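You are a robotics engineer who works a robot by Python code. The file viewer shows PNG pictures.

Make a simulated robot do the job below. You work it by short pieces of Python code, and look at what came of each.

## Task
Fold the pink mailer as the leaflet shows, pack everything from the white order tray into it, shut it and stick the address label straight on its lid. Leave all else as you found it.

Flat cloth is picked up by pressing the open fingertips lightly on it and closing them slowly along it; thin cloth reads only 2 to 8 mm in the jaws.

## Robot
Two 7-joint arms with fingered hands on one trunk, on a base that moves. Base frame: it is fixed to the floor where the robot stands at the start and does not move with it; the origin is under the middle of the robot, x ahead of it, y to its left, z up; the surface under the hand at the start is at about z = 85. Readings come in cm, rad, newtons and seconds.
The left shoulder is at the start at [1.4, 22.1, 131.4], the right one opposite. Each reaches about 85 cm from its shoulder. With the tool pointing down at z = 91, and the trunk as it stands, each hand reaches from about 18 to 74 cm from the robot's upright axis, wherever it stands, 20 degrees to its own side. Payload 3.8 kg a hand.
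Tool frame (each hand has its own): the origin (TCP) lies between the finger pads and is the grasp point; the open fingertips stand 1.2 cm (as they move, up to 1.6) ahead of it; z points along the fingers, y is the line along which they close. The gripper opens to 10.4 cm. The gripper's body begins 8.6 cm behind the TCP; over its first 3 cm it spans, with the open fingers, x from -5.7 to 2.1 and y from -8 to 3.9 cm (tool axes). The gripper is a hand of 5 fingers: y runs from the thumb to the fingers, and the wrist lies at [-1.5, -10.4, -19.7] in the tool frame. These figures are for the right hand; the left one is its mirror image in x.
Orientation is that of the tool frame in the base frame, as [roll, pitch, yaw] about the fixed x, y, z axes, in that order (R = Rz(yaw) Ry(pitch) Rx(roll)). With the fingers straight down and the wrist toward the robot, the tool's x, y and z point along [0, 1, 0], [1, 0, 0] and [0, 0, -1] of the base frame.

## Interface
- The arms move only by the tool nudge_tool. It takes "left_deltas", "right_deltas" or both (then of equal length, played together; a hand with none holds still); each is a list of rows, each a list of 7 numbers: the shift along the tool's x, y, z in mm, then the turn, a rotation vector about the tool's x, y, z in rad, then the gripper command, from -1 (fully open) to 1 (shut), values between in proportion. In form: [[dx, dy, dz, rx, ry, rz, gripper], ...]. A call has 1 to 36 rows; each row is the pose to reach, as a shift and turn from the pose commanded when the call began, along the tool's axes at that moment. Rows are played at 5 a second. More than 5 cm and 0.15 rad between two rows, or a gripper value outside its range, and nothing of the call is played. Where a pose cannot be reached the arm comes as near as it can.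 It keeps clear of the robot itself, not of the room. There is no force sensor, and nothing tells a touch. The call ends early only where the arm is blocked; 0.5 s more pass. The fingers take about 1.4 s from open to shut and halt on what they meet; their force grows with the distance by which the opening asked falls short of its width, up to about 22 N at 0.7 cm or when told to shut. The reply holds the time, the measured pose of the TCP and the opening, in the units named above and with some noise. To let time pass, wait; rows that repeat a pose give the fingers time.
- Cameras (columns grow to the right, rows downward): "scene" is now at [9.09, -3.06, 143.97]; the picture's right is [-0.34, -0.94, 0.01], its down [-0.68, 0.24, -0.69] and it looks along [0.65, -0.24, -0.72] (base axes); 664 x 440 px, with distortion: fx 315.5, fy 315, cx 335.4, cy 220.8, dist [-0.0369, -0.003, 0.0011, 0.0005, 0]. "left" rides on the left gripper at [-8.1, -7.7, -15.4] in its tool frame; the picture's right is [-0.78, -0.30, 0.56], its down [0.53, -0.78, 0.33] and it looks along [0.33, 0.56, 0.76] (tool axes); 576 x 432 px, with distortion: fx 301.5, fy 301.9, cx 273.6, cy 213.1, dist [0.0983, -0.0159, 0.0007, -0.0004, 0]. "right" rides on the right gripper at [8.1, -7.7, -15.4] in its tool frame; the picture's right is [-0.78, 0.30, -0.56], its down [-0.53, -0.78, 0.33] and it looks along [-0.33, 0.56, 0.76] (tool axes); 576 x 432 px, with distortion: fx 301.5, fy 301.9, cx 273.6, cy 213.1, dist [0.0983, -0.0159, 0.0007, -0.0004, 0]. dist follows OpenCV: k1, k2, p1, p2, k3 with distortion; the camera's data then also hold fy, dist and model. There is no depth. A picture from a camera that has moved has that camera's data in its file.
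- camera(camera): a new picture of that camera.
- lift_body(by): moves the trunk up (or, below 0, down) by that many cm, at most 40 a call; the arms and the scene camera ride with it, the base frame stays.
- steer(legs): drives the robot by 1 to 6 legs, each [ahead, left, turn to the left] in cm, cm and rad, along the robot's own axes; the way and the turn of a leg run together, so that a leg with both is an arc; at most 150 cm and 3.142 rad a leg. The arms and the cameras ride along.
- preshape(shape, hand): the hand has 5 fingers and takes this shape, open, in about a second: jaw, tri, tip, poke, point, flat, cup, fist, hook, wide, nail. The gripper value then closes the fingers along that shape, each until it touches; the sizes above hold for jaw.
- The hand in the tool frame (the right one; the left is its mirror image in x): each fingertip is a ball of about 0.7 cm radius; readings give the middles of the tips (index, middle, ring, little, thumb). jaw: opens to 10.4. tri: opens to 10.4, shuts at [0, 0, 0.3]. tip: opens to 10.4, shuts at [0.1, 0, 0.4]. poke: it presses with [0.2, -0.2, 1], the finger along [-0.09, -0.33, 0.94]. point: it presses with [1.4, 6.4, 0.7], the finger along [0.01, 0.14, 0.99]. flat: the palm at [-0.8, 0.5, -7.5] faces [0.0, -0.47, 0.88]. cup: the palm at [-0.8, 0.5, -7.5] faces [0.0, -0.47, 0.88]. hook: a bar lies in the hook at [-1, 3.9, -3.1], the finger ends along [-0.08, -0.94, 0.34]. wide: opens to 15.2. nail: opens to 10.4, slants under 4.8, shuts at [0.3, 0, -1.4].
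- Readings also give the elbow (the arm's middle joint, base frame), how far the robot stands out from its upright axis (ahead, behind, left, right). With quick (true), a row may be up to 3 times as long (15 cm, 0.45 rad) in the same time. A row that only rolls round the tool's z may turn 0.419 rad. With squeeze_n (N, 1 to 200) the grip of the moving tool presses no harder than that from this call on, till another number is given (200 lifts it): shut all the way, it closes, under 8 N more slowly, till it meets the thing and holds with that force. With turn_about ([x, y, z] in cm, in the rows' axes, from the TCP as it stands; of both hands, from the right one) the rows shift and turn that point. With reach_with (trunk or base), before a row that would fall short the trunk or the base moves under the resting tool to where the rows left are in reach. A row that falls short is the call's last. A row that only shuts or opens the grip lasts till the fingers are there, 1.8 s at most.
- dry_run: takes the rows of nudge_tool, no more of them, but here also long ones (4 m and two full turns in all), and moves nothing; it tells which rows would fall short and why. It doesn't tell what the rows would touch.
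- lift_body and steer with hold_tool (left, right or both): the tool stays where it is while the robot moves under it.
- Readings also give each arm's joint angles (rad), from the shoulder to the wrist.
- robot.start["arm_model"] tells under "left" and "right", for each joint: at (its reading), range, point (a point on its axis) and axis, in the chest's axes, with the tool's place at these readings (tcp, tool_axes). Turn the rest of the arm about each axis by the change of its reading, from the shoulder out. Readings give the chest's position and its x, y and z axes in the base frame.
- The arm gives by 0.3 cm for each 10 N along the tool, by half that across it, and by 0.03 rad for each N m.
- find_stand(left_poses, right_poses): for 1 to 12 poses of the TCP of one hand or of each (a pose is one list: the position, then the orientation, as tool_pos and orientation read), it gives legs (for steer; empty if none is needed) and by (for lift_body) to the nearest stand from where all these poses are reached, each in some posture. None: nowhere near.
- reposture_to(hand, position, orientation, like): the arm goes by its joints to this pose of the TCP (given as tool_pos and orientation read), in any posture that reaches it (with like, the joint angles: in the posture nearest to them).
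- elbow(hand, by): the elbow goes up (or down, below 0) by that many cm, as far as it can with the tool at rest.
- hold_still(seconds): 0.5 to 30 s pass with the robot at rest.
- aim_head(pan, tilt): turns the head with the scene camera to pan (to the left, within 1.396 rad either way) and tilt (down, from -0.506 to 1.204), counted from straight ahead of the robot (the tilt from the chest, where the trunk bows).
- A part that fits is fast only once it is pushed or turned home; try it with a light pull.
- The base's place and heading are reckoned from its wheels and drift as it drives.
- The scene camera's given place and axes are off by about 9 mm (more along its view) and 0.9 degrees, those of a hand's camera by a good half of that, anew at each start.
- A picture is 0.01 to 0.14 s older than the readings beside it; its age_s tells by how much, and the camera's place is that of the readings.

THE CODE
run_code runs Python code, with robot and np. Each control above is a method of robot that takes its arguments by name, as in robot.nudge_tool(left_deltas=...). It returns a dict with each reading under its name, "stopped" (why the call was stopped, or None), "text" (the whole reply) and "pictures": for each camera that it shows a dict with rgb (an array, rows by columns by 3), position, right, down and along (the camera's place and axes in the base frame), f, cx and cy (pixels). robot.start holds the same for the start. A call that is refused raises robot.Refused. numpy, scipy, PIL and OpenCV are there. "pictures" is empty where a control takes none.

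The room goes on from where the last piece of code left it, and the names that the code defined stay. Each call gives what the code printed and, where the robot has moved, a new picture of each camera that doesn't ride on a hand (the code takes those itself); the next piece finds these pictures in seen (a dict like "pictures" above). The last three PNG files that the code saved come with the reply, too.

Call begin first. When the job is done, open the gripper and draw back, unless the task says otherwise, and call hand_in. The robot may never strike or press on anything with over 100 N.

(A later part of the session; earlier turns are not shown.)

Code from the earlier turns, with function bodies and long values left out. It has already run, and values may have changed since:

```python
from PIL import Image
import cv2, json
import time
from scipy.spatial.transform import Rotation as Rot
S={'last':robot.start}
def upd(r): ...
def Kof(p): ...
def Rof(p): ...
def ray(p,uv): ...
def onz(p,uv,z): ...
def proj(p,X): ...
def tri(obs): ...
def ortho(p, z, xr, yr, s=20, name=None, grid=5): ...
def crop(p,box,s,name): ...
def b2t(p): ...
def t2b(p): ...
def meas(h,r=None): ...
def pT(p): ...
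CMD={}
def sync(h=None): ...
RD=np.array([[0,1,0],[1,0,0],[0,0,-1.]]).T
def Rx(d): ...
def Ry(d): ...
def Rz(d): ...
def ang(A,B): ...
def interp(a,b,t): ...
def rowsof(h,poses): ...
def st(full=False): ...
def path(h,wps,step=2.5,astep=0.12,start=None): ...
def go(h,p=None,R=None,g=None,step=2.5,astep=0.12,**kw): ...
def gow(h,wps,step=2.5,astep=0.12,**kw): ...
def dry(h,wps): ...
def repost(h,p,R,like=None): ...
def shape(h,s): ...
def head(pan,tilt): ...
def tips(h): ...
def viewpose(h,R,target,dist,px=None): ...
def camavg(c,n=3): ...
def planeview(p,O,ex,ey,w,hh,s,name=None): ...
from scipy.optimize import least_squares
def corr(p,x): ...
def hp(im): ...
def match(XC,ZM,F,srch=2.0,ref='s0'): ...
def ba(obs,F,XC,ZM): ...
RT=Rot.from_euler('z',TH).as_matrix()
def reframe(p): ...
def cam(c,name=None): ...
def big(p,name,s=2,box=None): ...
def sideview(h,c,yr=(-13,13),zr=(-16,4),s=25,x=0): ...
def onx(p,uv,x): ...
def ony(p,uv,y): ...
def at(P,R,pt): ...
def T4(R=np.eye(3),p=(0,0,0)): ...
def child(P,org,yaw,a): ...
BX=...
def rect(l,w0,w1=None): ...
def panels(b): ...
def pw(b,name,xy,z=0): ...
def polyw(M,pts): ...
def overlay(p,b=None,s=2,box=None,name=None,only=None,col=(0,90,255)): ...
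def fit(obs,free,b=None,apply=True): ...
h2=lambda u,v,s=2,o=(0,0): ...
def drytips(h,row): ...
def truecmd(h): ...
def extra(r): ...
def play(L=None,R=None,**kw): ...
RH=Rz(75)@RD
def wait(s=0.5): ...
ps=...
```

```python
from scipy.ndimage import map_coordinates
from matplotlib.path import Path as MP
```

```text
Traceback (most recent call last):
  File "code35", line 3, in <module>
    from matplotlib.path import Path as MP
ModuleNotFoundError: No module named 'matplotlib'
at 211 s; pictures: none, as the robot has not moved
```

```python
from scipy.ndimage import map_coordinates
def inpoly(pts,poly):
    poly=np.array(poly,float); x,y=pts[:,0],pts[:,1]; ins=np.zeros(len(pts),bool)
    for i in range(len(poly)):
        (x1,y1),(x2,y2)=poly[i],poly[i-1]
        if y1!=y2: ins^=((y1>y)!=(y2>y))&(x<(x2-x1)*(y-y1)/(y2-y1)+x1)
    return ins
def visible(X,o,P):
    vis=np.ones(len(X),bool)
    for k,(M,pts) in P.items():
        if k.startswith('slot'): continue
        Mi=np.linalg.inv(M); a=(np.c_[X,np.ones(len(X))]@Mi.T)[:,:3]; c=(Mi@np.r_[o,1])[:3]
        with np.errstate(all='ignore'): t=a[:,2]/(a[:,2]-c[2])
        q=a+(c-a)*np.nan_to_num(t)[:,None]
        vis&=~((t>0)&(t<1)&(abs(a[:,2])>0.12)&inpoly(q[:,:2],pts))
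    return vis
def pinkness(rgb):
    f=rgb.astype('f4')+5; s=f.sum(2)
    return ((f[...,0]-f[...,1])/s>0.02)&((f[...,2]-f[...,1])/s>-0.012)&(f[...,0]>75)
def samples(P,ds=0.7,only=None):
    out=[]
    for k,(M,pts) in P.items():
        if only and k not in only: continue
        pts=np.array(pts,float); L=[];D=[]
        for i in range(len(pts)):
            A,B_=pts[i],pts[(i+1)%len(pts)]; l=np.linalg.norm(B_-A)
            if l<0.6: continue
            n=max(1,int(l/ds))
            for t in (np.arange(n)+.5)/n: L.append(A+(B_-A)*t); D.append((B_-A)/l)
        out.append((k,np.array(L),np.array(D)))
    return out
def autofit(pics,free,b=None,rng=(8,5,3,2),apply=True,only=None,verbose=True):
    b=dict(b or BX); pre=[]
    for p in pics:
        g=cv2.GaussianBlur(np.log(p['rgb'].astype('f4')+10),(0,0),0.7)
        pre.append((g,cv2.dilate(pinkness(p['rgb']).astype('u1'),np.ones((3,3))),cv2.dilate((cv2.blur(p['rgb'][...,0],(5,5))<85).astype('u1'),np.ones((5,5)))))
    x00=np.array([b[k] for k in free],float)
    for r_ in rng:
        P=panels(b); Sm=samples(P,only=only); C=[]
        for p,(g,pk,dk) in zip(pics,pre):
            H,W=pk.shape; Rm=Rof(p)
            for k,L,D in Sm:
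                X=polyw(P[k][0],L); Xc=(X-p['position'])@Rm.T
                ok=(Xc[:,2]>2)&((Xc[:,0]**2+Xc[:,1]**2)<2*Xc[:,2]**2)&visible(X,p['position'],P)
                if not ok.any(): continue
                L2=L[ok]; u=proj(p,X[ok]); t=proj(p,polyw(P[k][0],L2+D[ok]*.1))-u; t/=np.linalg.norm(t,axis=1)[:,None]+1e-9
                n=np.c_[-t[:,1],t[:,0]]; rr=r_*(0.6 if W>600 else 1)+0.5
                s=np.arange(-rr-1,rr+1.01,0.5)
                Q=u[:,None]+n[:,None]*s[None,:,None]
                prof=np.mean([np.stack([map_coordinates(g[...,c],[Q[...,1]+w*t[:,1:2],Q[...,0]+w*t[:,0:1]],order=1,mode='nearest') for c in range(3)],-1) for w in (-1.5,0,1.5)],0)
                gr=np.linalg.norm(prof[:,4:]-prof[:,:-4],axis=2); rid=(prof[:,4:]+prof[:,:-4]-2*prof[:,2:-2]).mean(2).clip(0)
                e=(gr+2.0*rid)*np.exp(-(s[2:-2]/rr)**2*0.5); j=e.argmax(1); m=e.max(1); tgt=u+n*s[2:-2][j][:,None]
                ins=(tgt[:,0]>3)&(tgt[:,0]<W-4)&(tgt[:,1]>3)&(tgt[:,1]<H-4)&(j>0)&(j<e.shape[1]-1)&(m>0.035)
                ti=np.clip(np.round(tgt).astype(int),0,[W-1,H-1]); ins&=(pk[ti[:,1],ti[:,0]]>0)&(dk[ti[:,1],ti[:,0]]==0)
                if ins.any(): C.append((p,k,L2[ins],tgt[ins],n[ins]))
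        x0=np.array([b[k] for k in free],float)
        def f(x):
            c=dict(b); c.update(zip(free,x)); P=panels(c)
            return np.concatenate([((proj(p,polyw(P[k][0],L))-tg)*n).sum(1) for p,k,L,tg,n in C]+[(x-x00)*0.03])
        so=least_squares(f,x0,loss='cauchy',f_scale=max(0.8,r_/4),max_nfev=15); b.update(zip(free,map(float,so.x)))
    if verbose: print({k:round(b[k],1) if k not in 'xyz' else round(b[k],2) for k in free},'n',len(so.fun),'med %.2f'%np.median(abs(so.fun)))
    if apply: BX.update(b)
    return b
BX.update(x=62.4,y=31.9,yaw=-2,F=2)
t0=time.time(); ps=cam('scene'); pr=cam('right'); pl=cam('left')
autofit([ps,pr,pl],['x','y','yaw','F']); print(time.time()-t0)
overlay(ps,s=3.5,box=(190,55,500,265),name='a.png');
```

```text
{'x': 62.7, 'y': 31.82, 'yaw': -2.4, 'F': 0.8} n 1485 med 0.50
10.900673866271973
at 213 s; pictures: a.png
```

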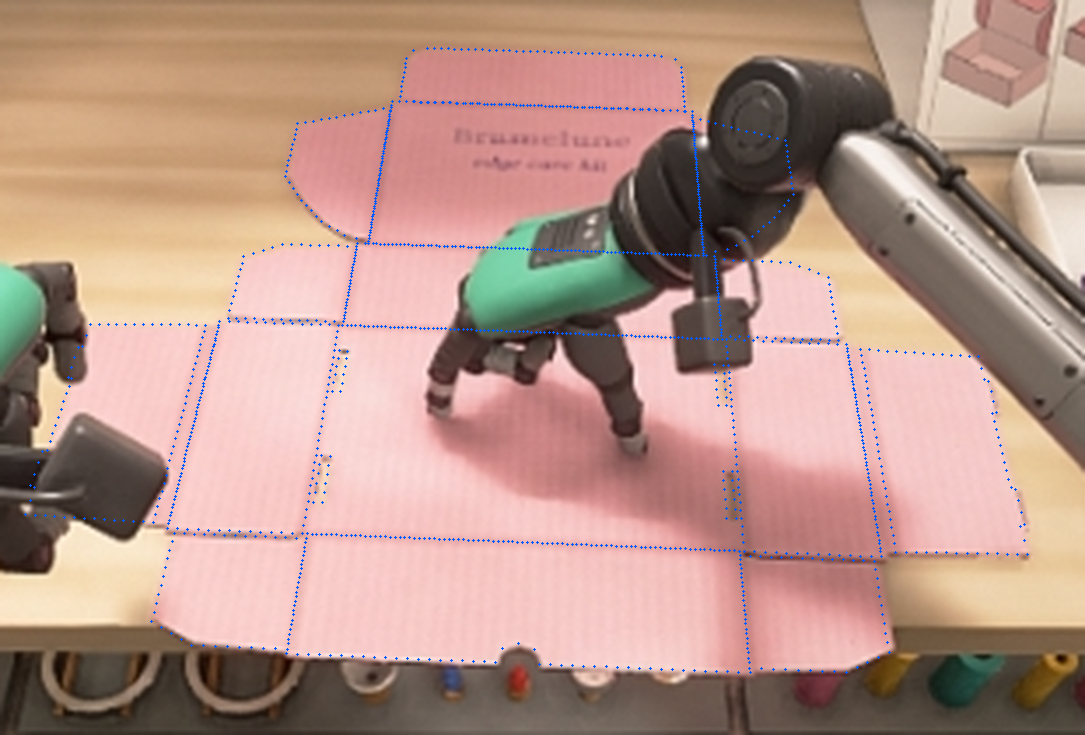

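```python
go('right',CMD['right'][0]+[0,0,1.5]); RH=Rz(80)@RD
go('right',(64.5,28,87.3),RH); go('right',(64.5,28,85.8),step=0.7)
RN=Rz(-20)@Ry(-30)@RD
th=np.array([0,-3.46,-1.0])
def arcF(a,r=6.3,v=9.3,off=-0.8):
    return pw({**BX,'F':a},'F',(r,-v),off)
print(arcF(0),arcF(90))
A0=arcF(0); 
wps=[(at((46,A0[1]+1,92),RN,th),RN),(at((46,A0[1]+1,83.7),RN,th),RN),(at((48.8,A0[1],83.7),RN,th),RN)]
print(dry('left',wps)[:200])
gow('left',wps,step=2); print(tips('left')[[0,4]])
gow('left',[(at(arcF(a,6.4),RN,th),) for a in range(0,46,5)]); st(); print(tips('left')[4],arcF(45,6.4),S['last']['left_fingertips'][4])
pr=cam('right'); pl=cam('left'); BX['F']=45
overlay(pr,name='a.png',s=1.5); overlay(pl,name='b.png',s=1.5);
```

```text
[49.11 41.7  84.35] [54.61 41.47 91.45]
left hand would fall short: row 1 (row 1: joint 4 at its end (1 is at the shoulder); short by 9.5 cm and 0.367 rad; another posture of the arm reaches the last pose; with reach_with the robot looks fo
NOTE: None ['left hand out of reach, approached as far as the arm can: row 2 (row 2: joint 4 at its end (1 is at the shoulder); short by 1.9 cm and 0.07 rad)']
Traceback (most recent call last):
  File "code37", line 12, in <module>
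    gow('left',wps,step=2); print(tips('left')[[0,4]])
    ~~~^^^^^^^^^^^^^^^^^^^
  File "code4", line 73, in gow
    return play(**{h[0].upper():path(h,wps,step,astep)},**kw)
  File "code30", line 19, in play
    if r['stopped'] or any('short' in e for e in ex): raise RuntimeError('move ended early')
                                                      ^^^^^^^^^^^^^^^^^^^^^^^^^^^^^^^^^^^^^^
RuntimeError: move ended early
at 218 s; pictures: scene
```

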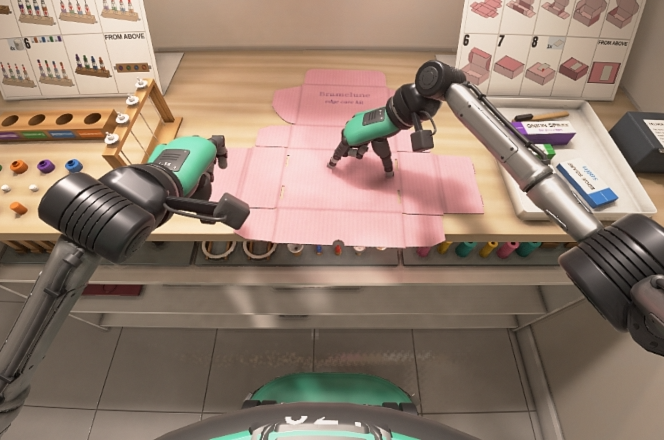

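```python
AM=robot.start['arm_model']
def chestT(r=None):
    r=r or S['last']; return T4(RT.T@np.array(r['chest axes']).T,b2t(r['chest position']))
def fk(h,q,C=None):
    m=AM[h]; T=chestT() if C is None else C; pts=[]
    for i in range(7):
        a=np.array(m['axis'][i]);a=a/np.linalg.norm(a);p=np.array(m['point'][i]); pts.append((T@np.r_[p,1])[:3])
        Rr=Rot.from_rotvec(a*(q[i]-m['at'][i])).as_matrix(); T=T@T4(Rr,p-Rr@p)
    E=T@T4(np.array(m['tool_axes']).T,m['tcp'])
    return E[:3,3],E[:3,:3],np.array(pts)
def ik(h,p,R,q0=None,C=None):
    q0=np.array(S['last'][h+'_joint angles'] if q0 is None else q0); rg=np.array(AM[h]['range']); C=chestT() if C is None else C
    def f(q):
        a,B_,_=fk(h,q,C); return np.r_[a-p,20*Rot.from_matrix(B_.T@R).as_rotvec(),0.05*(q-q0)]
    so=least_squares(f,np.clip(q0,rg[:,0]+.011,rg[:,1]-.011),bounds=(rg[:,0]+.01,rg[:,1]-.01),max_nfev=40)
    return so.x,np.linalg.norm(so.fun[:6])
for h in ['left','right']: print(fk(h,S['last'][h+'_joint angles'])[0],meas(h)[0])
for q4 in [0.04,0.5,1,1.5,2,2.5]:
    q=list(S['last']['left_joint angles']);q[3]=q4;pts=fk('left',q)[2];print(q4,np.linalg.norm(pts[5]-pts[1]))
_play=play
def play(L=None,R=None,check=True,**kw):
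    if check:
        args={}
        seq={h:v for h,v in (('left',L),('right',R)) if v}; n=max(len(v) for v in seq.values())
        idx=np.unique(np.linspace(0,n-1,min(n,36)).round().astype(int))
        for h,v in seq.items(): args[h+'_deltas']=rowsof(h,[v[min(i,len(v)-1)] for i in idx])
        tx=robot.dry_run(**args)['text']
        if 'every row is in reach' not in tx.split('\n')[0] or 'fall short' in tx: raise RuntimeError('dry: '+tx.split('fingertips')[0][:500])
    return _play(L,R,**kw)
def lift(by,hold=None):
    kw={'hold_tool':hold} if hold else {}
    r=upd(robot.lift_body(by=by,**kw)); print(extra(r),r['stopped'])
    for h in CMD: CMD[h]=truecmd(h)
lift(7); st(True)
```

```text
[51.6  50.   96.23] [51.59 50.14 96.28]
[64.49 27.87 86.03] [64.57 28.16 86.21]
0.04 62.11177316201852
0.5 61.550469415391596
1 57.28182238324892
1.5 49.468288777941204
2 38.605630575603136
2.5 25.40316667178444
[] None
left [ 51.7   50.1  103.28] err [ 0.07  0.06 -0.15] angerr 0.007 w 5.44 nail elb [ 10.95  66.37 102.91]
   q [-0.145, 0.379, -0.222, 2.47, -0.002, -1.319, 0.417] z [ 0.29 -0.02 -0.96] y [ 0.96 -0.05  0.29]
right [64.37 28.07 92.73] err [-0.13  0.07 -0.04] angerr 0.004 w 9.18 tip elb [ 33.61   6.05 111.17]
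   q [0.778, 0.258, -0.634, 1.14, 1.136, -1.328, -1.014] z [-0. -0. -1.] y [ 0.17  0.98 -0.  ]
chest [  8.28  34.02 130.47] [0.9279, -0.3724, -0.0192] base [10.84 33.79  0.  ] -0.010199999999999987 [-37.4, 8.2] [60.3, 37.0, 38.6, 35.6] t 219.0
at 219 s; pictures: scene
```

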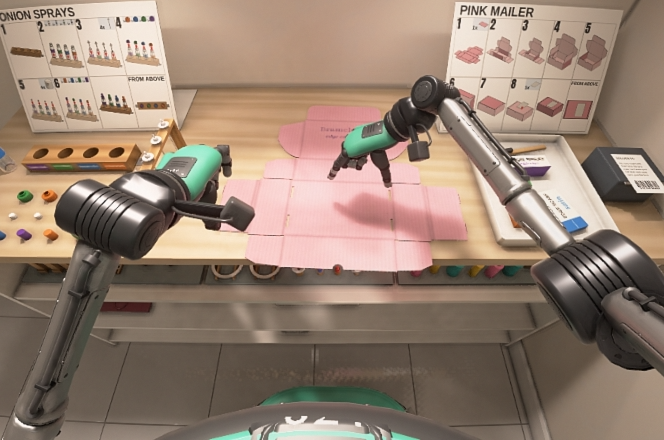

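```python
go('right',(64.5,28,87.0),RH); go('right',(64.5,28,85.8),step=0.7)
wps=[(at((49,A0[1]+3,94),RN,th),RN),(at((46.3,A0[1]+1,90),RN,th),RN),(at((46.3,A0[1]+1,83.7),RN,th),RN),(at((48.8,A0[1],83.7),RN,th),RN)]
gow('left',wps,step=2); print(tips('left')[[0,4]])
gow('left',[(at(arcF(a,6.4),RN,th),) for a in range(0,46,5)]); st(); print(tips('left')[4],arcF(45,6.4),S['last']['left_fingertips'][4])
pr=cam('right'); pl=cam('left'); BX['F']=45
overlay(pr,name='a.png',s=1.5); overlay(pl,name='b.png',s=1.5);
```

```text
[[54.56 39.69 87.2 ]
 [48.82 41.7  83.8 ]]
left [53.47 40.51 89.69] err [-0.13  0.05 -0.28] angerr 0.005 w 5.45 nail elb [  7.35  63.79 102.74]
right [64.8  28.28 86.82] err [0.3  0.28 1.02] angerr 0.010 w 8.72 tip elb [ 33.35   7.78 110.43]
[50.09 41.8  88.8 ] [50.32 41.65 89.11] [0.05, -3.58, -1.05]
at 229 s; pictures: scene, a.png, b.png
```

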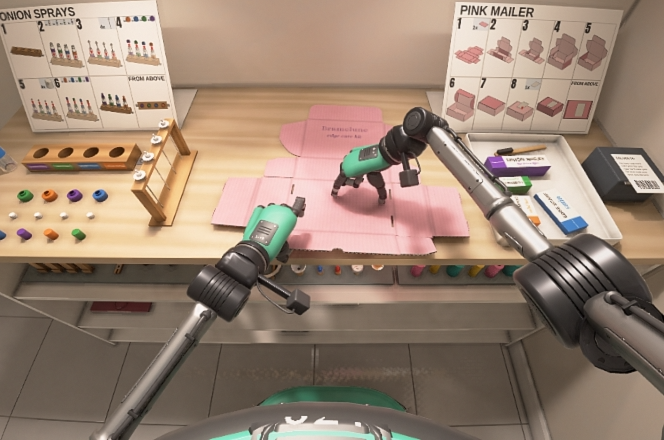

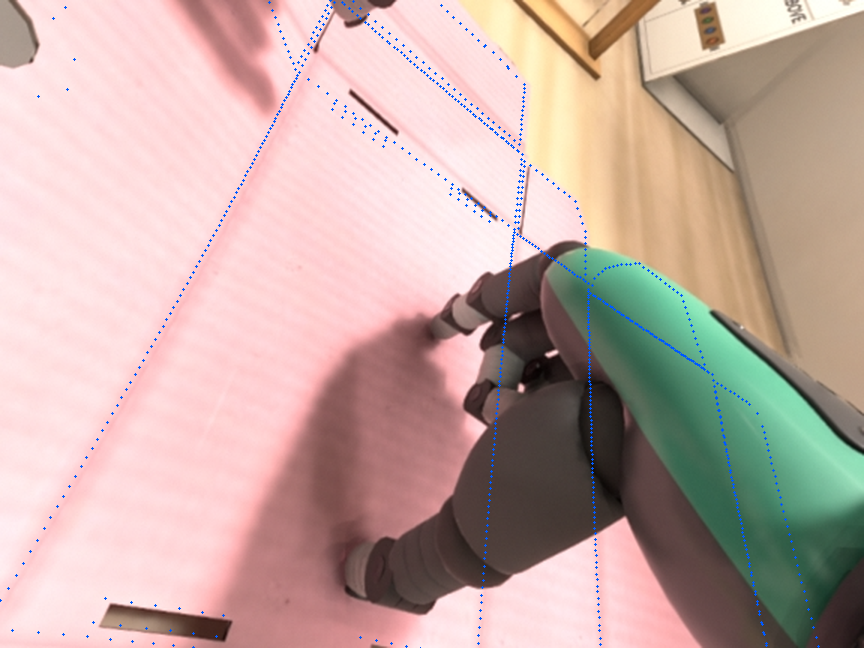

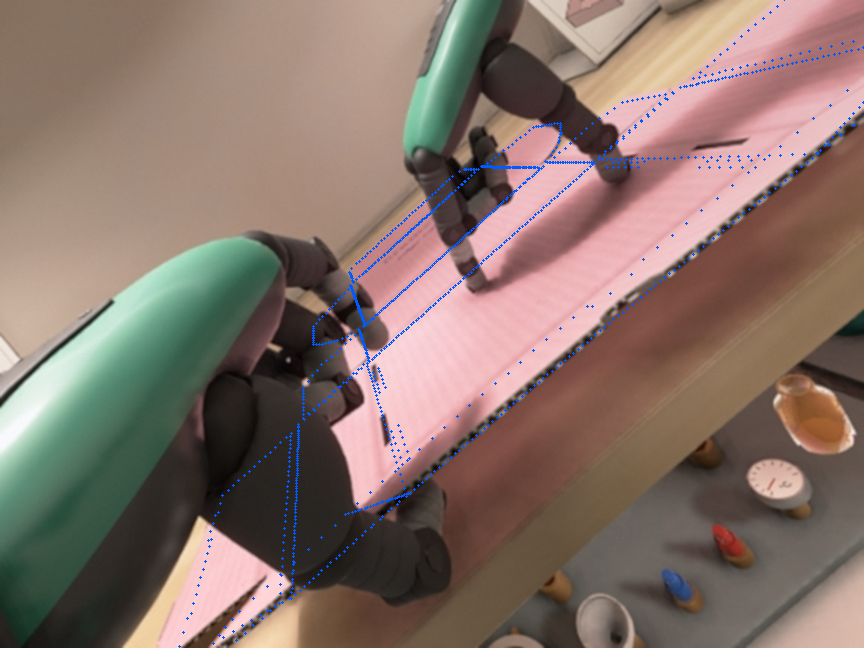

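```python
ps=cam('scene')
BX.update(pitch=5,z=85.85,F=33,B=5)
autofit([ps,pr,pl],['x','y','yaw','z','pitch','roll','F','B'],rng=(12,8,5,3,2))
overlay(pr,name='a.png',s=1.5); overlay(pl,name='b.png',s=1.5);
```

```text
{'x': 62.82, 'y': 31.73, 'yaw': -3.0, 'z': 86.05, 'pitch': 5.2, 'roll': -0.2, 'F': 29.7, 'B': 4.7} n 1444 med 0.46
at 231 s; pictures: a.png, b.png
```

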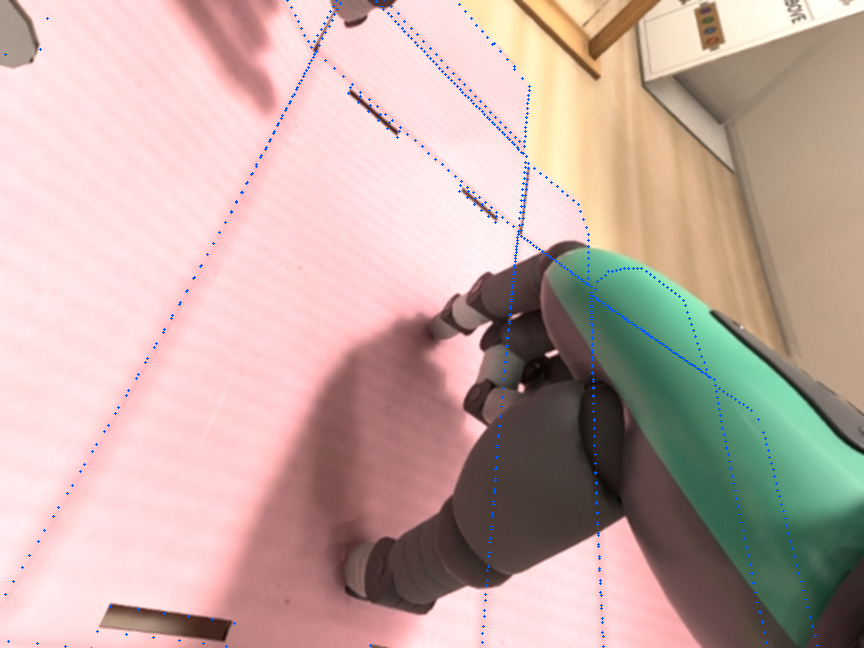

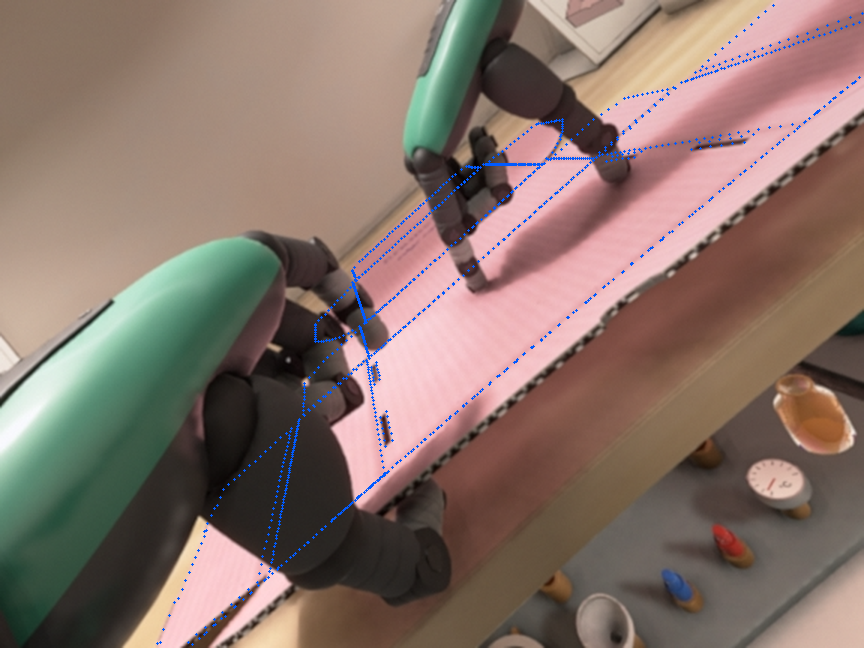

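```python
BX.update(z=85.15,pitch=0,roll=0,B=0)
gow('left',[(at(arcF(a,6.3),RN,th),) for a in range(50,91,5)]); st(); print(tips('left')[4],arcF(90,6.3),S['last']['left_fingertips'][4])
pr=cam('right'); pl=cam('left'); ps=cam('scene'); BX['F']=85
autofit([ps,pr,pl],['x','y','yaw','z','pitch','F','B'],rng=(12,8,5,3,2))
overlay(pl,name='a.png',s=1.5)
gow('left',[(at(arcF(a,6.3),RN,th),) for a in range(85,39,-5)]); st()
pr=cam('right'); pl=cam('left'); ps=cam('scene')
overlay(pl,name='b.png',s=1.5);overlay(pr,name='c.png',s=1.5);
```

```text
left [57.88 40.39 92.25] err [-0.23  0.12 -0.06] angerr 0.006 w 5.46 nail elb [ 11.92  64.15 102.08]
right [64.84 28.07 86.51] err [0.34 0.07 0.71] angerr 0.012 w 8.48 tip elb [ 33.18   7.44 110.63]
[54.53 41.59 91.38] [54.82 41.47 91.45] [-0.03, -3.52, -1.01]
{'x': 63.35, 'y': 31.64, 'yaw': -5.0, 'z': 85.62, 'pitch': 2.2, 'F': 75.6, 'B': 2.1} n 1138 med 0.49
left [54.63 40.77 90.34] err [ 0.03 -0.07 -0.08] angerr 0.005 w 5.44 nail elb [  8.74  64.23 102.48]
right [64.64 28.09 86.16] err [0.14 0.09 0.36] angerr 0.015 w 9.8 tip elb [ 33.23   7.79 110.33]
at 240 s; pictures: scene, a.png, b.png, c.png
```

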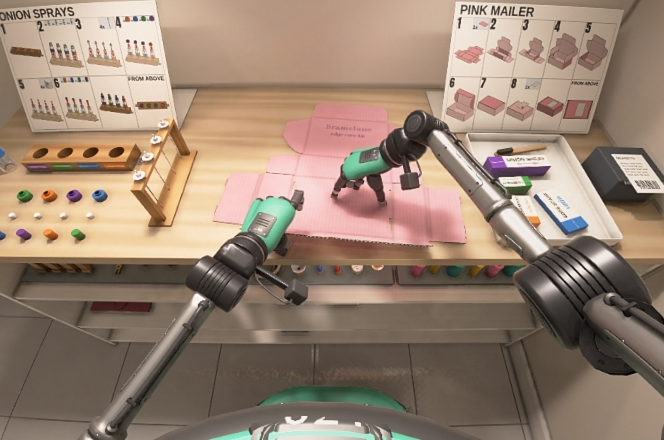

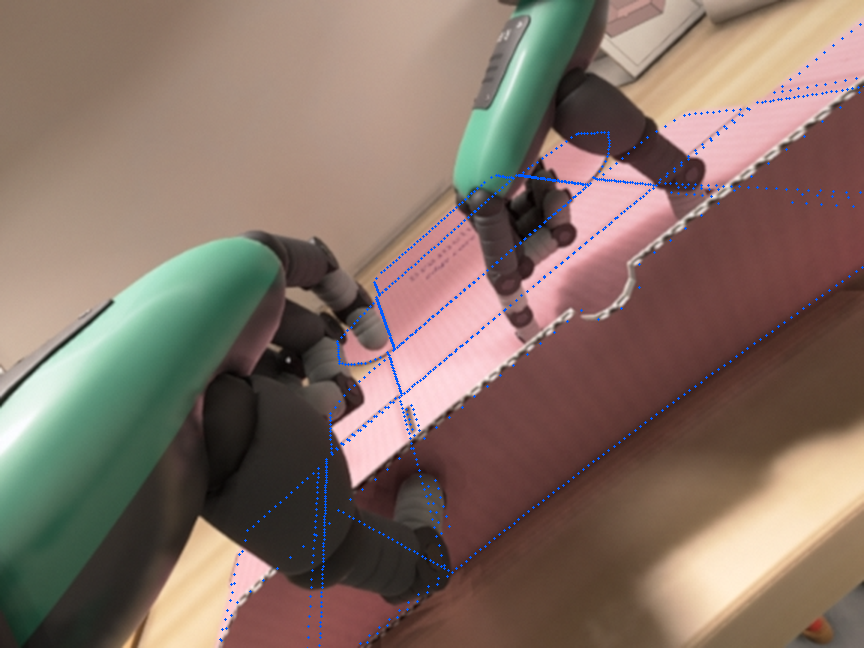

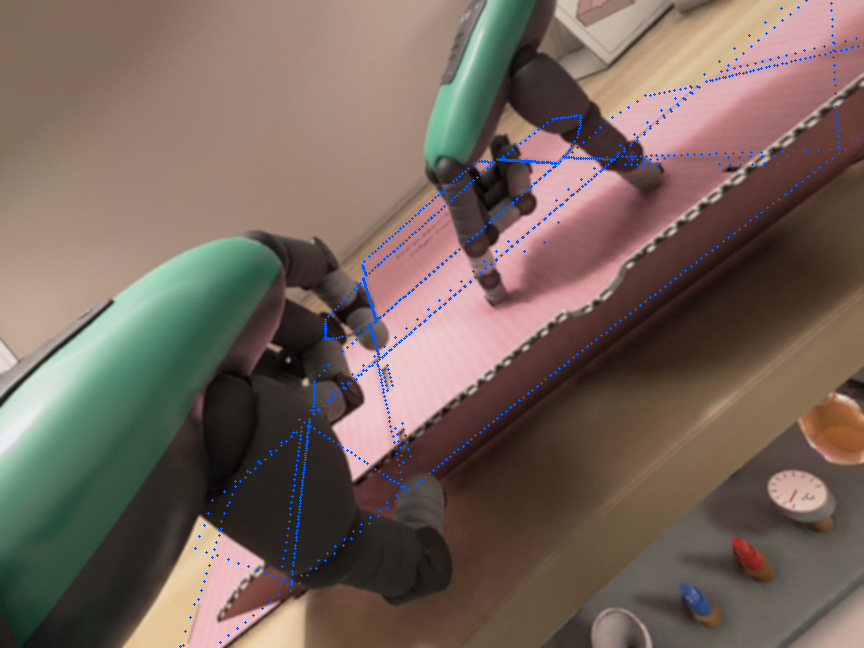

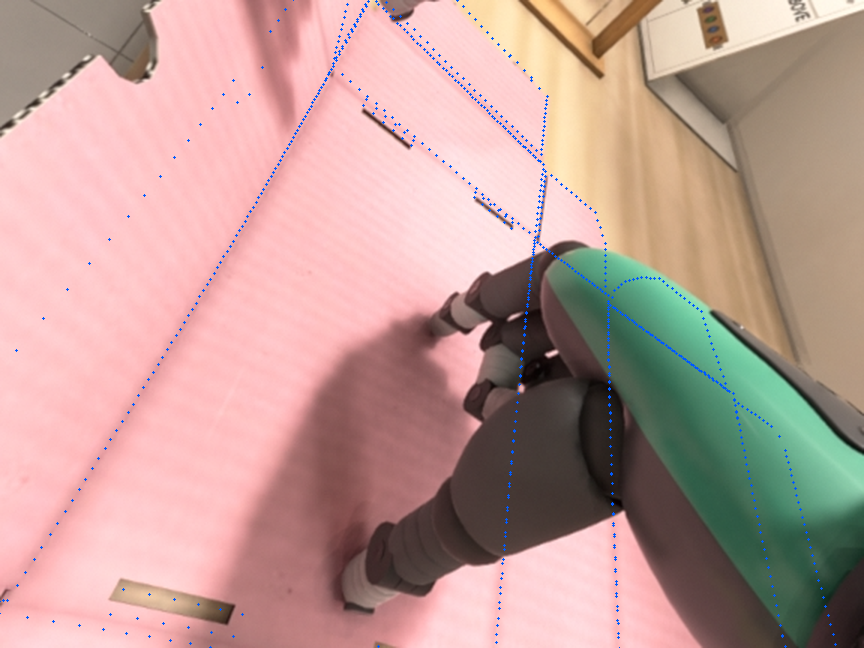

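```python
BX.update(z=85.15,pitch=0,roll=0,B=0,F=53)
autofit([ps,pr,pl],['x','y','yaw','F'],rng=(12,8,5,3,2))
overlay(pr,name='c.png',s=1.2);
```

```text
{'x': 63.41, 'y': 31.77, 'yaw': -5.8, 'F': 51.5} n 1311 med 0.49
at 240 s; pictures: c.png
```

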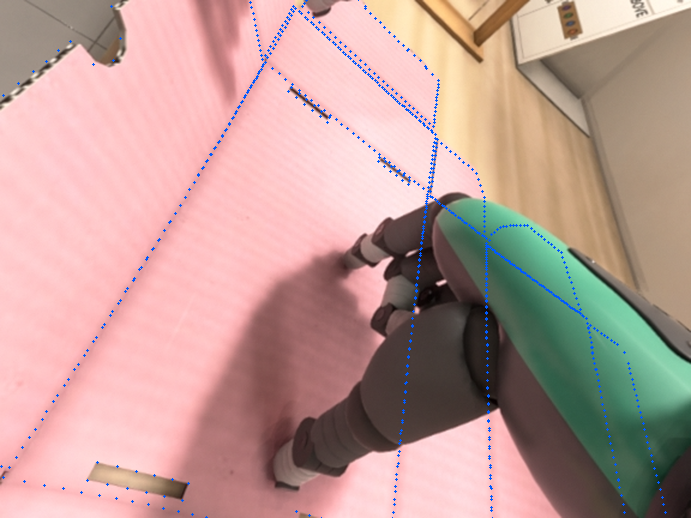

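```python
def look(free,rng=(12,8,5,3,2),cams=('scene','right','left'),**init):
    global ps,pr,pl
    ps=cam('scene'); pr=cam('right'); pl=cam('left'); BX.update(init)
    if free: autofit([{'scene':ps,'right':pr,'left':pl}[c] for c in cams],free,rng=rng)
def show(box=(190,55,500,285),s=3,hs=1.1,name='a.png',ov=True):
    f=lambda p,s,box=None: overlay(p,s=s,box=box,only=None if ov else [])
    a=f(ps,s,box); b=np.vstack([f(pl,hs),f(pr,hs)])
    H=max(a.shape[0],b.shape[0]); pad=lambda m: np.vstack([m,np.zeros((H-m.shape[0],m.shape[1],3),'u1')])
    Image.fromarray(np.hstack([pad(a),pad(b)])).save(name)
go('right',(64.5,28,85.6))
RN=Rz(-6)@Ry(-25)@RD
go('left',at(arcF(40,6.4,5.5),RN,th),RN,step=1.5)
gow('left',[(at(arcF(a,6.4,5.5),RN,th),) for a in range(45,126,5)]); st()
look(['x','y','yaw','z','pitch','F','B'],F=115); show()
```

```text
left [62.59 37.36 91.52] err [-0.25  0.02  0.11] angerr 0.004 w 5.44 nail elb [ 18.98  59.92 102.02]
right [64.64 28.06 86.17] err [0.14 0.06 0.57] angerr 0.015 w 8.52 tip elb [ 32.82   7.89 110.54]
{'x': 63.54, 'y': 31.72, 'yaw': -6.4, 'z': 85.23, 'pitch': -0.8, 'F': 123.5, 'B': -1.1} n 993 med 0.40
at 248 s; pictures: scene, a.png
```

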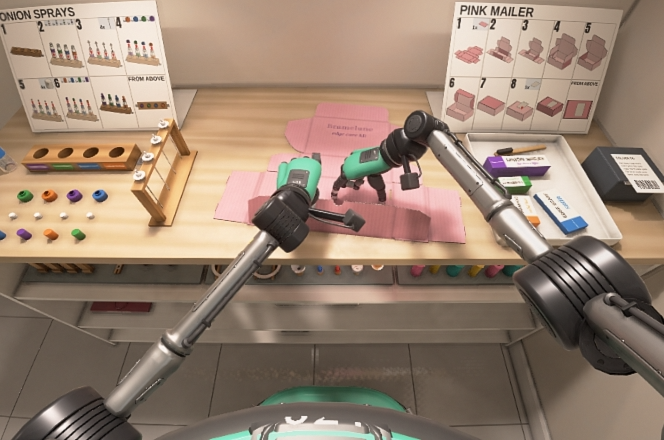

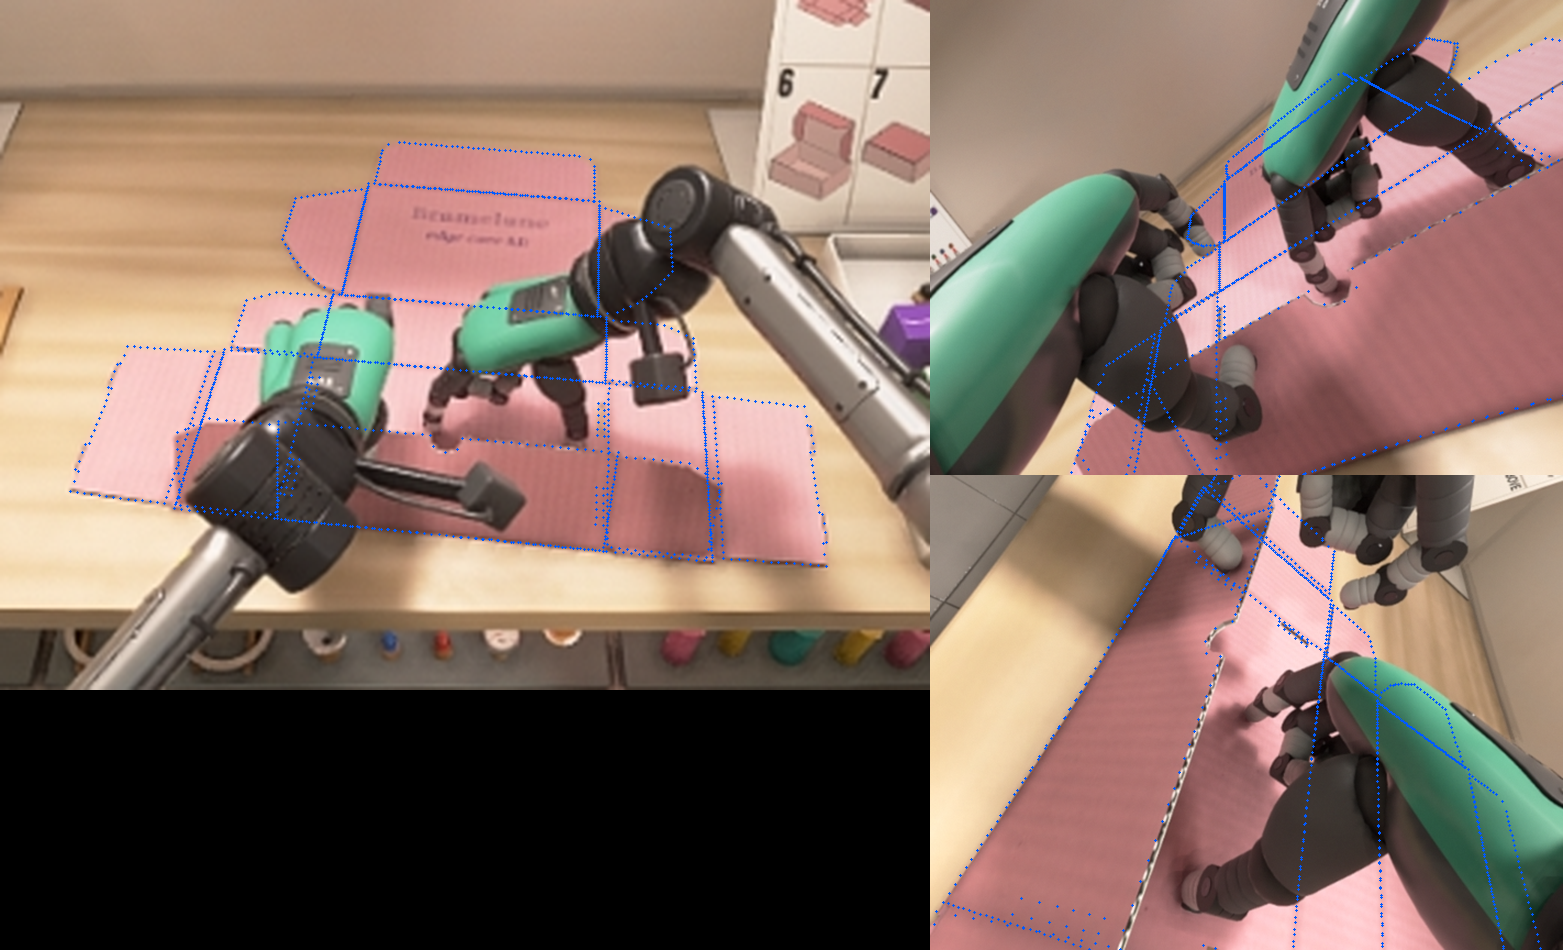

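```python
BX.update(z=85.15,pitch=0,B=0)
gow('left',[(at(arcF(a,6.4,5.5),RN,th),) for a in range(120,69,-5)])
look(['x','y','yaw','F'],F=97); wait(8)
look(['x','y','yaw','F']); show(s=2.6,hs=0.9)
```

```text
{'x': 63.54, 'y': 31.76, 'yaw': -6.6, 'F': 86.7} n 1103 med 0.48
{'x': 63.64, 'y': 31.74, 'yaw': -6.6, 'F': 85.7} n 1141 med 0.49
at 263 s; pictures: scene, a.png
```

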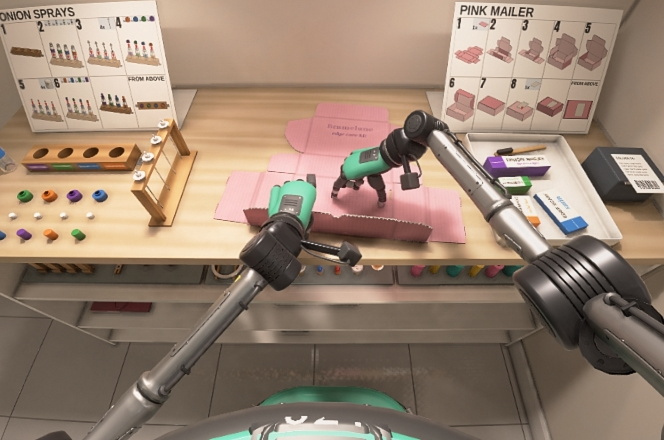

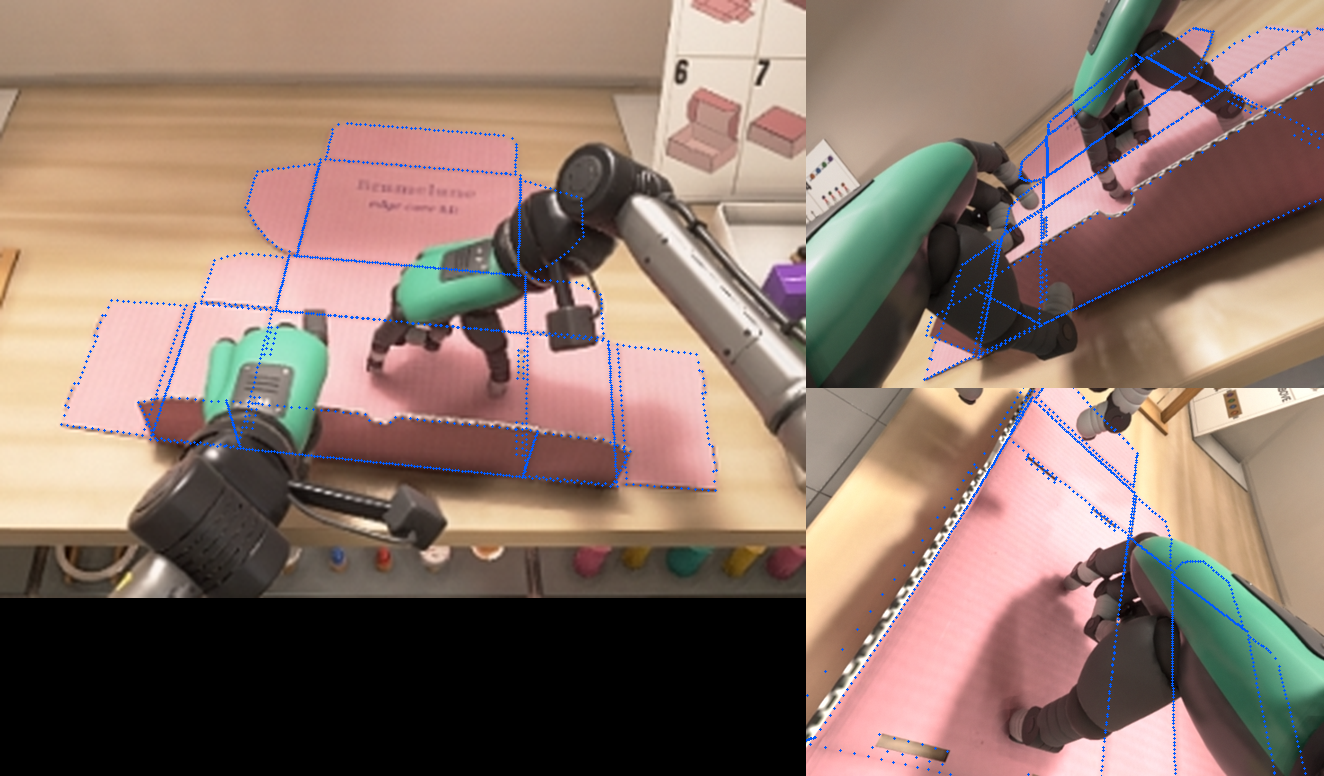

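```python
go('right',(64.5,28,97)); go('right',(54,8,104),Rz(40)@RD)
go('left',CMD['left'][0]+[-1,1,8]); shape('left','jaw'); wait(1)
go('left',g=-0.1)
look(['x','y','yaw','F'],F=88)
def bpt(b,a,bb,z): return np.array([b['x'],b['y'],85.15])+Rz(b['yaw'])@np.array([a,bb,z])
def pinchF(b,dz=0): return bpt(b,-7.85,0,5.3+dz), Rz(b['yaw'])@RD
def about(b,a0,dy):
    c=bpt(b,a0,0,0); n=dict(b); n['yaw']=b['yaw']+dy; q=c-Rz(n['yaw'])@np.array([a0,0,0]); n['x'],n['y']=q[:2]; return n
def along(b,d):
    n=dict(b); n['x'],n['y']=bpt(b,d,0,0)[:2]; return n
seq=[along(BX,-d) for d in np.linspace(0,13,14)]
seq+=[about(seq[-1],14,-d) for d in np.linspace(3,69,23)]
seq+=[along(seq[-1],d) for d in np.linspace(1,3,3)]
allp=np.vstack([polyw(M,pts) for b in seq for M,pts in panels(b).values()])
print(allp.min(0),allp.max(0),{k:round(seq[-1][k],1) for k in ['x','y','yaw']})
print('leaflet corner dist',np.linalg.norm(allp[:,:2]-[88,5.5],axis=1).min())
print(dry('left',[pinchF(b) for b in seq[::2]])[:300])
ortho(ps,85.0,(40,112),(-30,90),10,'a.png',grid=10);
```

```text
{'x': 63.56, 'y': 31.61, 'yaw': -6.5, 'F': 88.1} n 1822 med 0.47
[30.3   4.   85.15] [101.22  65.75  92.45] {'x': np.float64(61.8), 'y': np.float64(42.2), 'yaw': np.float64(-75.5)}
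leaflet corner dist 5.984894549381833
every row is in reach
left fingertips at the last pose, as now bent (base frame): [[72.9, 22.5, 90.0], [74.5, 22.3, 90.0], [76.1, 21.9, 90.4], [77.7, 21.6, 91.6], [74.2, 29.2, 90.1]]
at 273 s; pictures: scene, a.png
```

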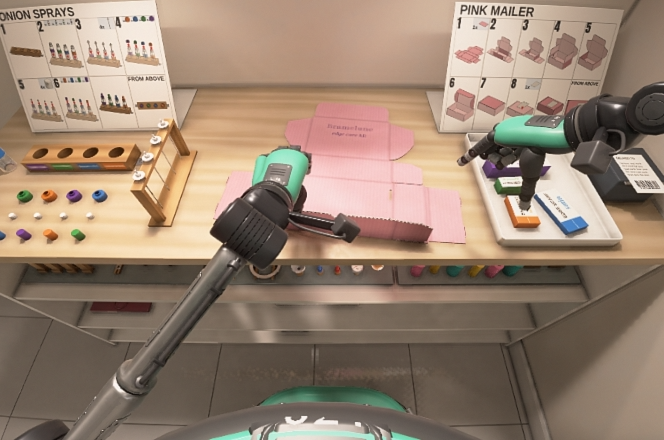

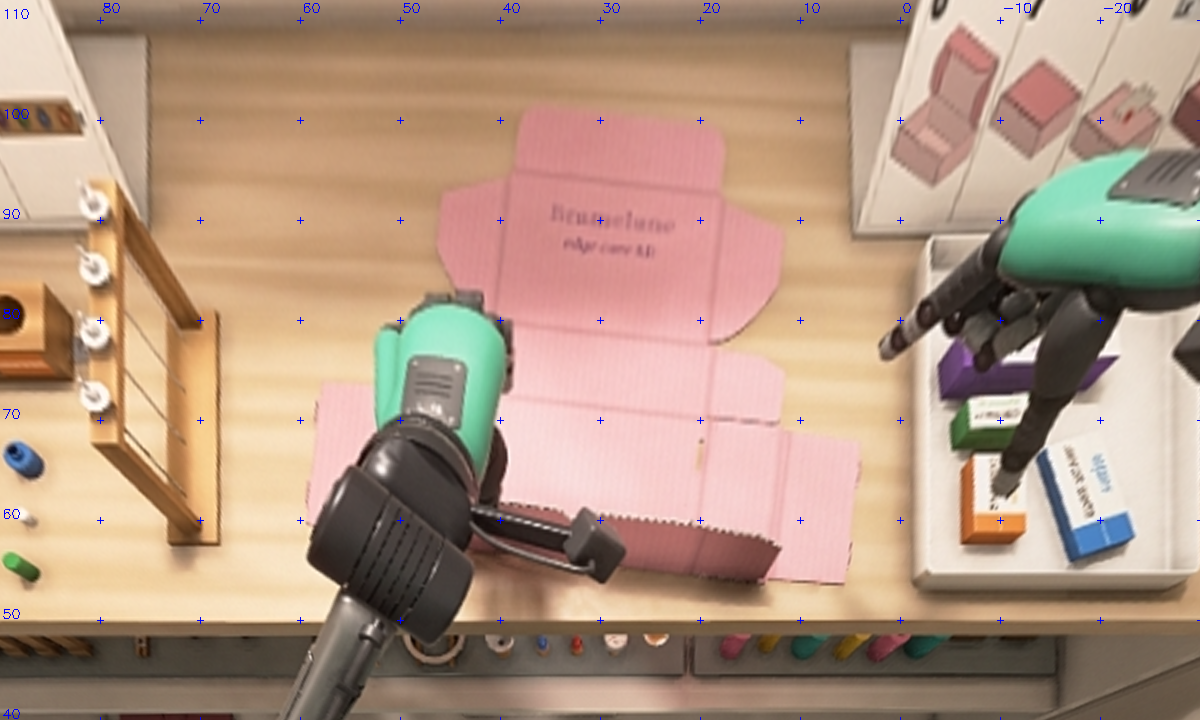

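```python
p,R=pinchF(BX)
gow('left',[(p+[0,0,6],R),(p,R)],step=2); go('left',g=1); wait(); st(); print(S['last']['left_fingertips'])
play(L=[(*pinchF(b,0.3),1.) for b in seq[:14]])
play(L=[(*pinchF(b,0.3),1.) for b in seq[14:25]]); st()
look(['x','y','yaw'],x=seq[24]['x'],y=seq[24]['y'],yaw=seq[24]['yaw'],rng=(16,10,6,3,2)); print({k:round(seq[24][k],1) for k in ['x','y','yaw']}); show(box=(150,70,510,370),s=2.4,hs=0.85)
```

```text
left [55.91 32.41 90.59] err [ 0.15 -0.1   0.14] angerr 0.003 w 0.0 jaw elb [ 25.04  59.88 104.05]
right [ 54.11   8.17 104.17] err [0.11 0.17 0.17] angerr 0.005 w 10.37 tip elb [ 18.09 -10.16 111.85]
[[-0.62, 0.28, 0.44], [1.02, 0.34, 0.43], [2.79, 0.27, 0.04], [4.22, 0.06, -1.34], [-0.05, -0.94, 0.28]]
left [47.72 45.49 90.71] err [ 0.02  0.08 -0.04] angerr 0.004 w 0.0 jaw elb [ 18.54  77.82 112.03]
right [ 54.13   8.19 104.16] err [0.13 0.19 0.16] angerr 0.005 w 10.37 tip elb [ 17.98  -9.59 111.71]
{'x': 54.09, 'y': 41.38, 'yaw': -32.1} n 1646 med 0.49
{'x': np.float64(53.8), 'y': np.float64(40.4), 'yaw': np.float64(-39.5)}
at 284 s; pictures: scene, a.png
```

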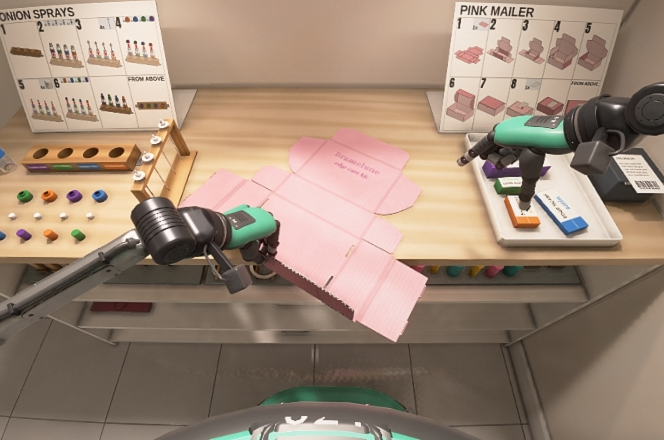

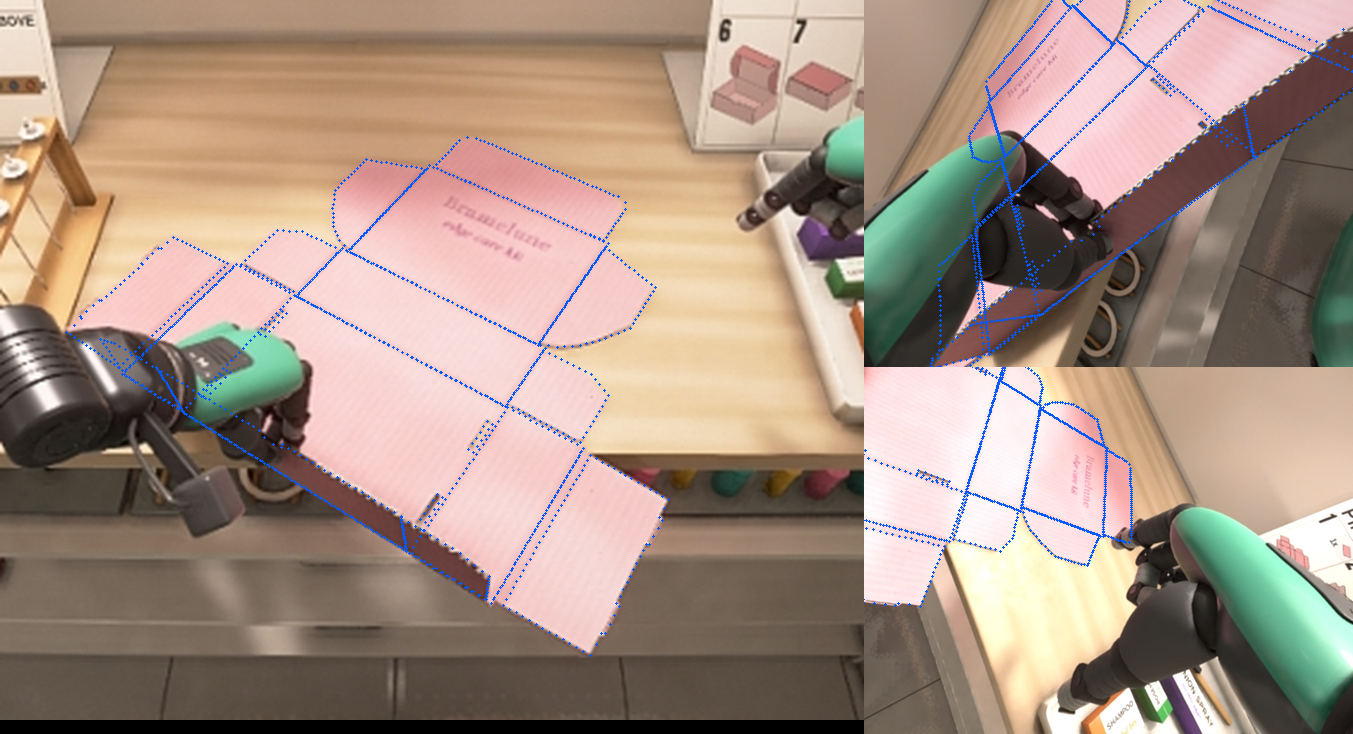

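```python
print(pw(BX,'iL',(7.1,7.15)),pw(BX,'iL',(7.1,-7.15)))
p0,R0=CMD['left']
go('left',p0+[0.5,-3.0,0],step=0.7)
L=[]
for k,b in enumerate(seq[25:37]):
    p,R=pinchF(b,0.3); L.append((p+[0.5,-3,0],Rz(-(k+1)*0.3)@R,1.))
play(L=L); st()
look(['x','y','yaw'],x=seq[36]['x']+.5,y=seq[36]['y']-3,yaw=-71,rng=(16,10,6,3,2)); show(box=(130,70,510,370),s=2.4,hs=0.85)
```

```text
[62.37 68.   85.15] [74.48 60.39 85.15]
left [59.65 49.64 90.82] err [ 0.06 -0.02  0.07] angerr 0.007 w 0.0 jaw elb [ 29.31  73.22 113.37]
right [ 54.12   8.19 104.17] err [0.12 0.19 0.17] angerr 0.005 w 10.37 tip elb [ 18.44 -10.01 111.64]
{'x': 62.35, 'y': 42.57, 'yaw': -68.8} n 1766 med 0.51
at 288 s; pictures: scene, a.png
```

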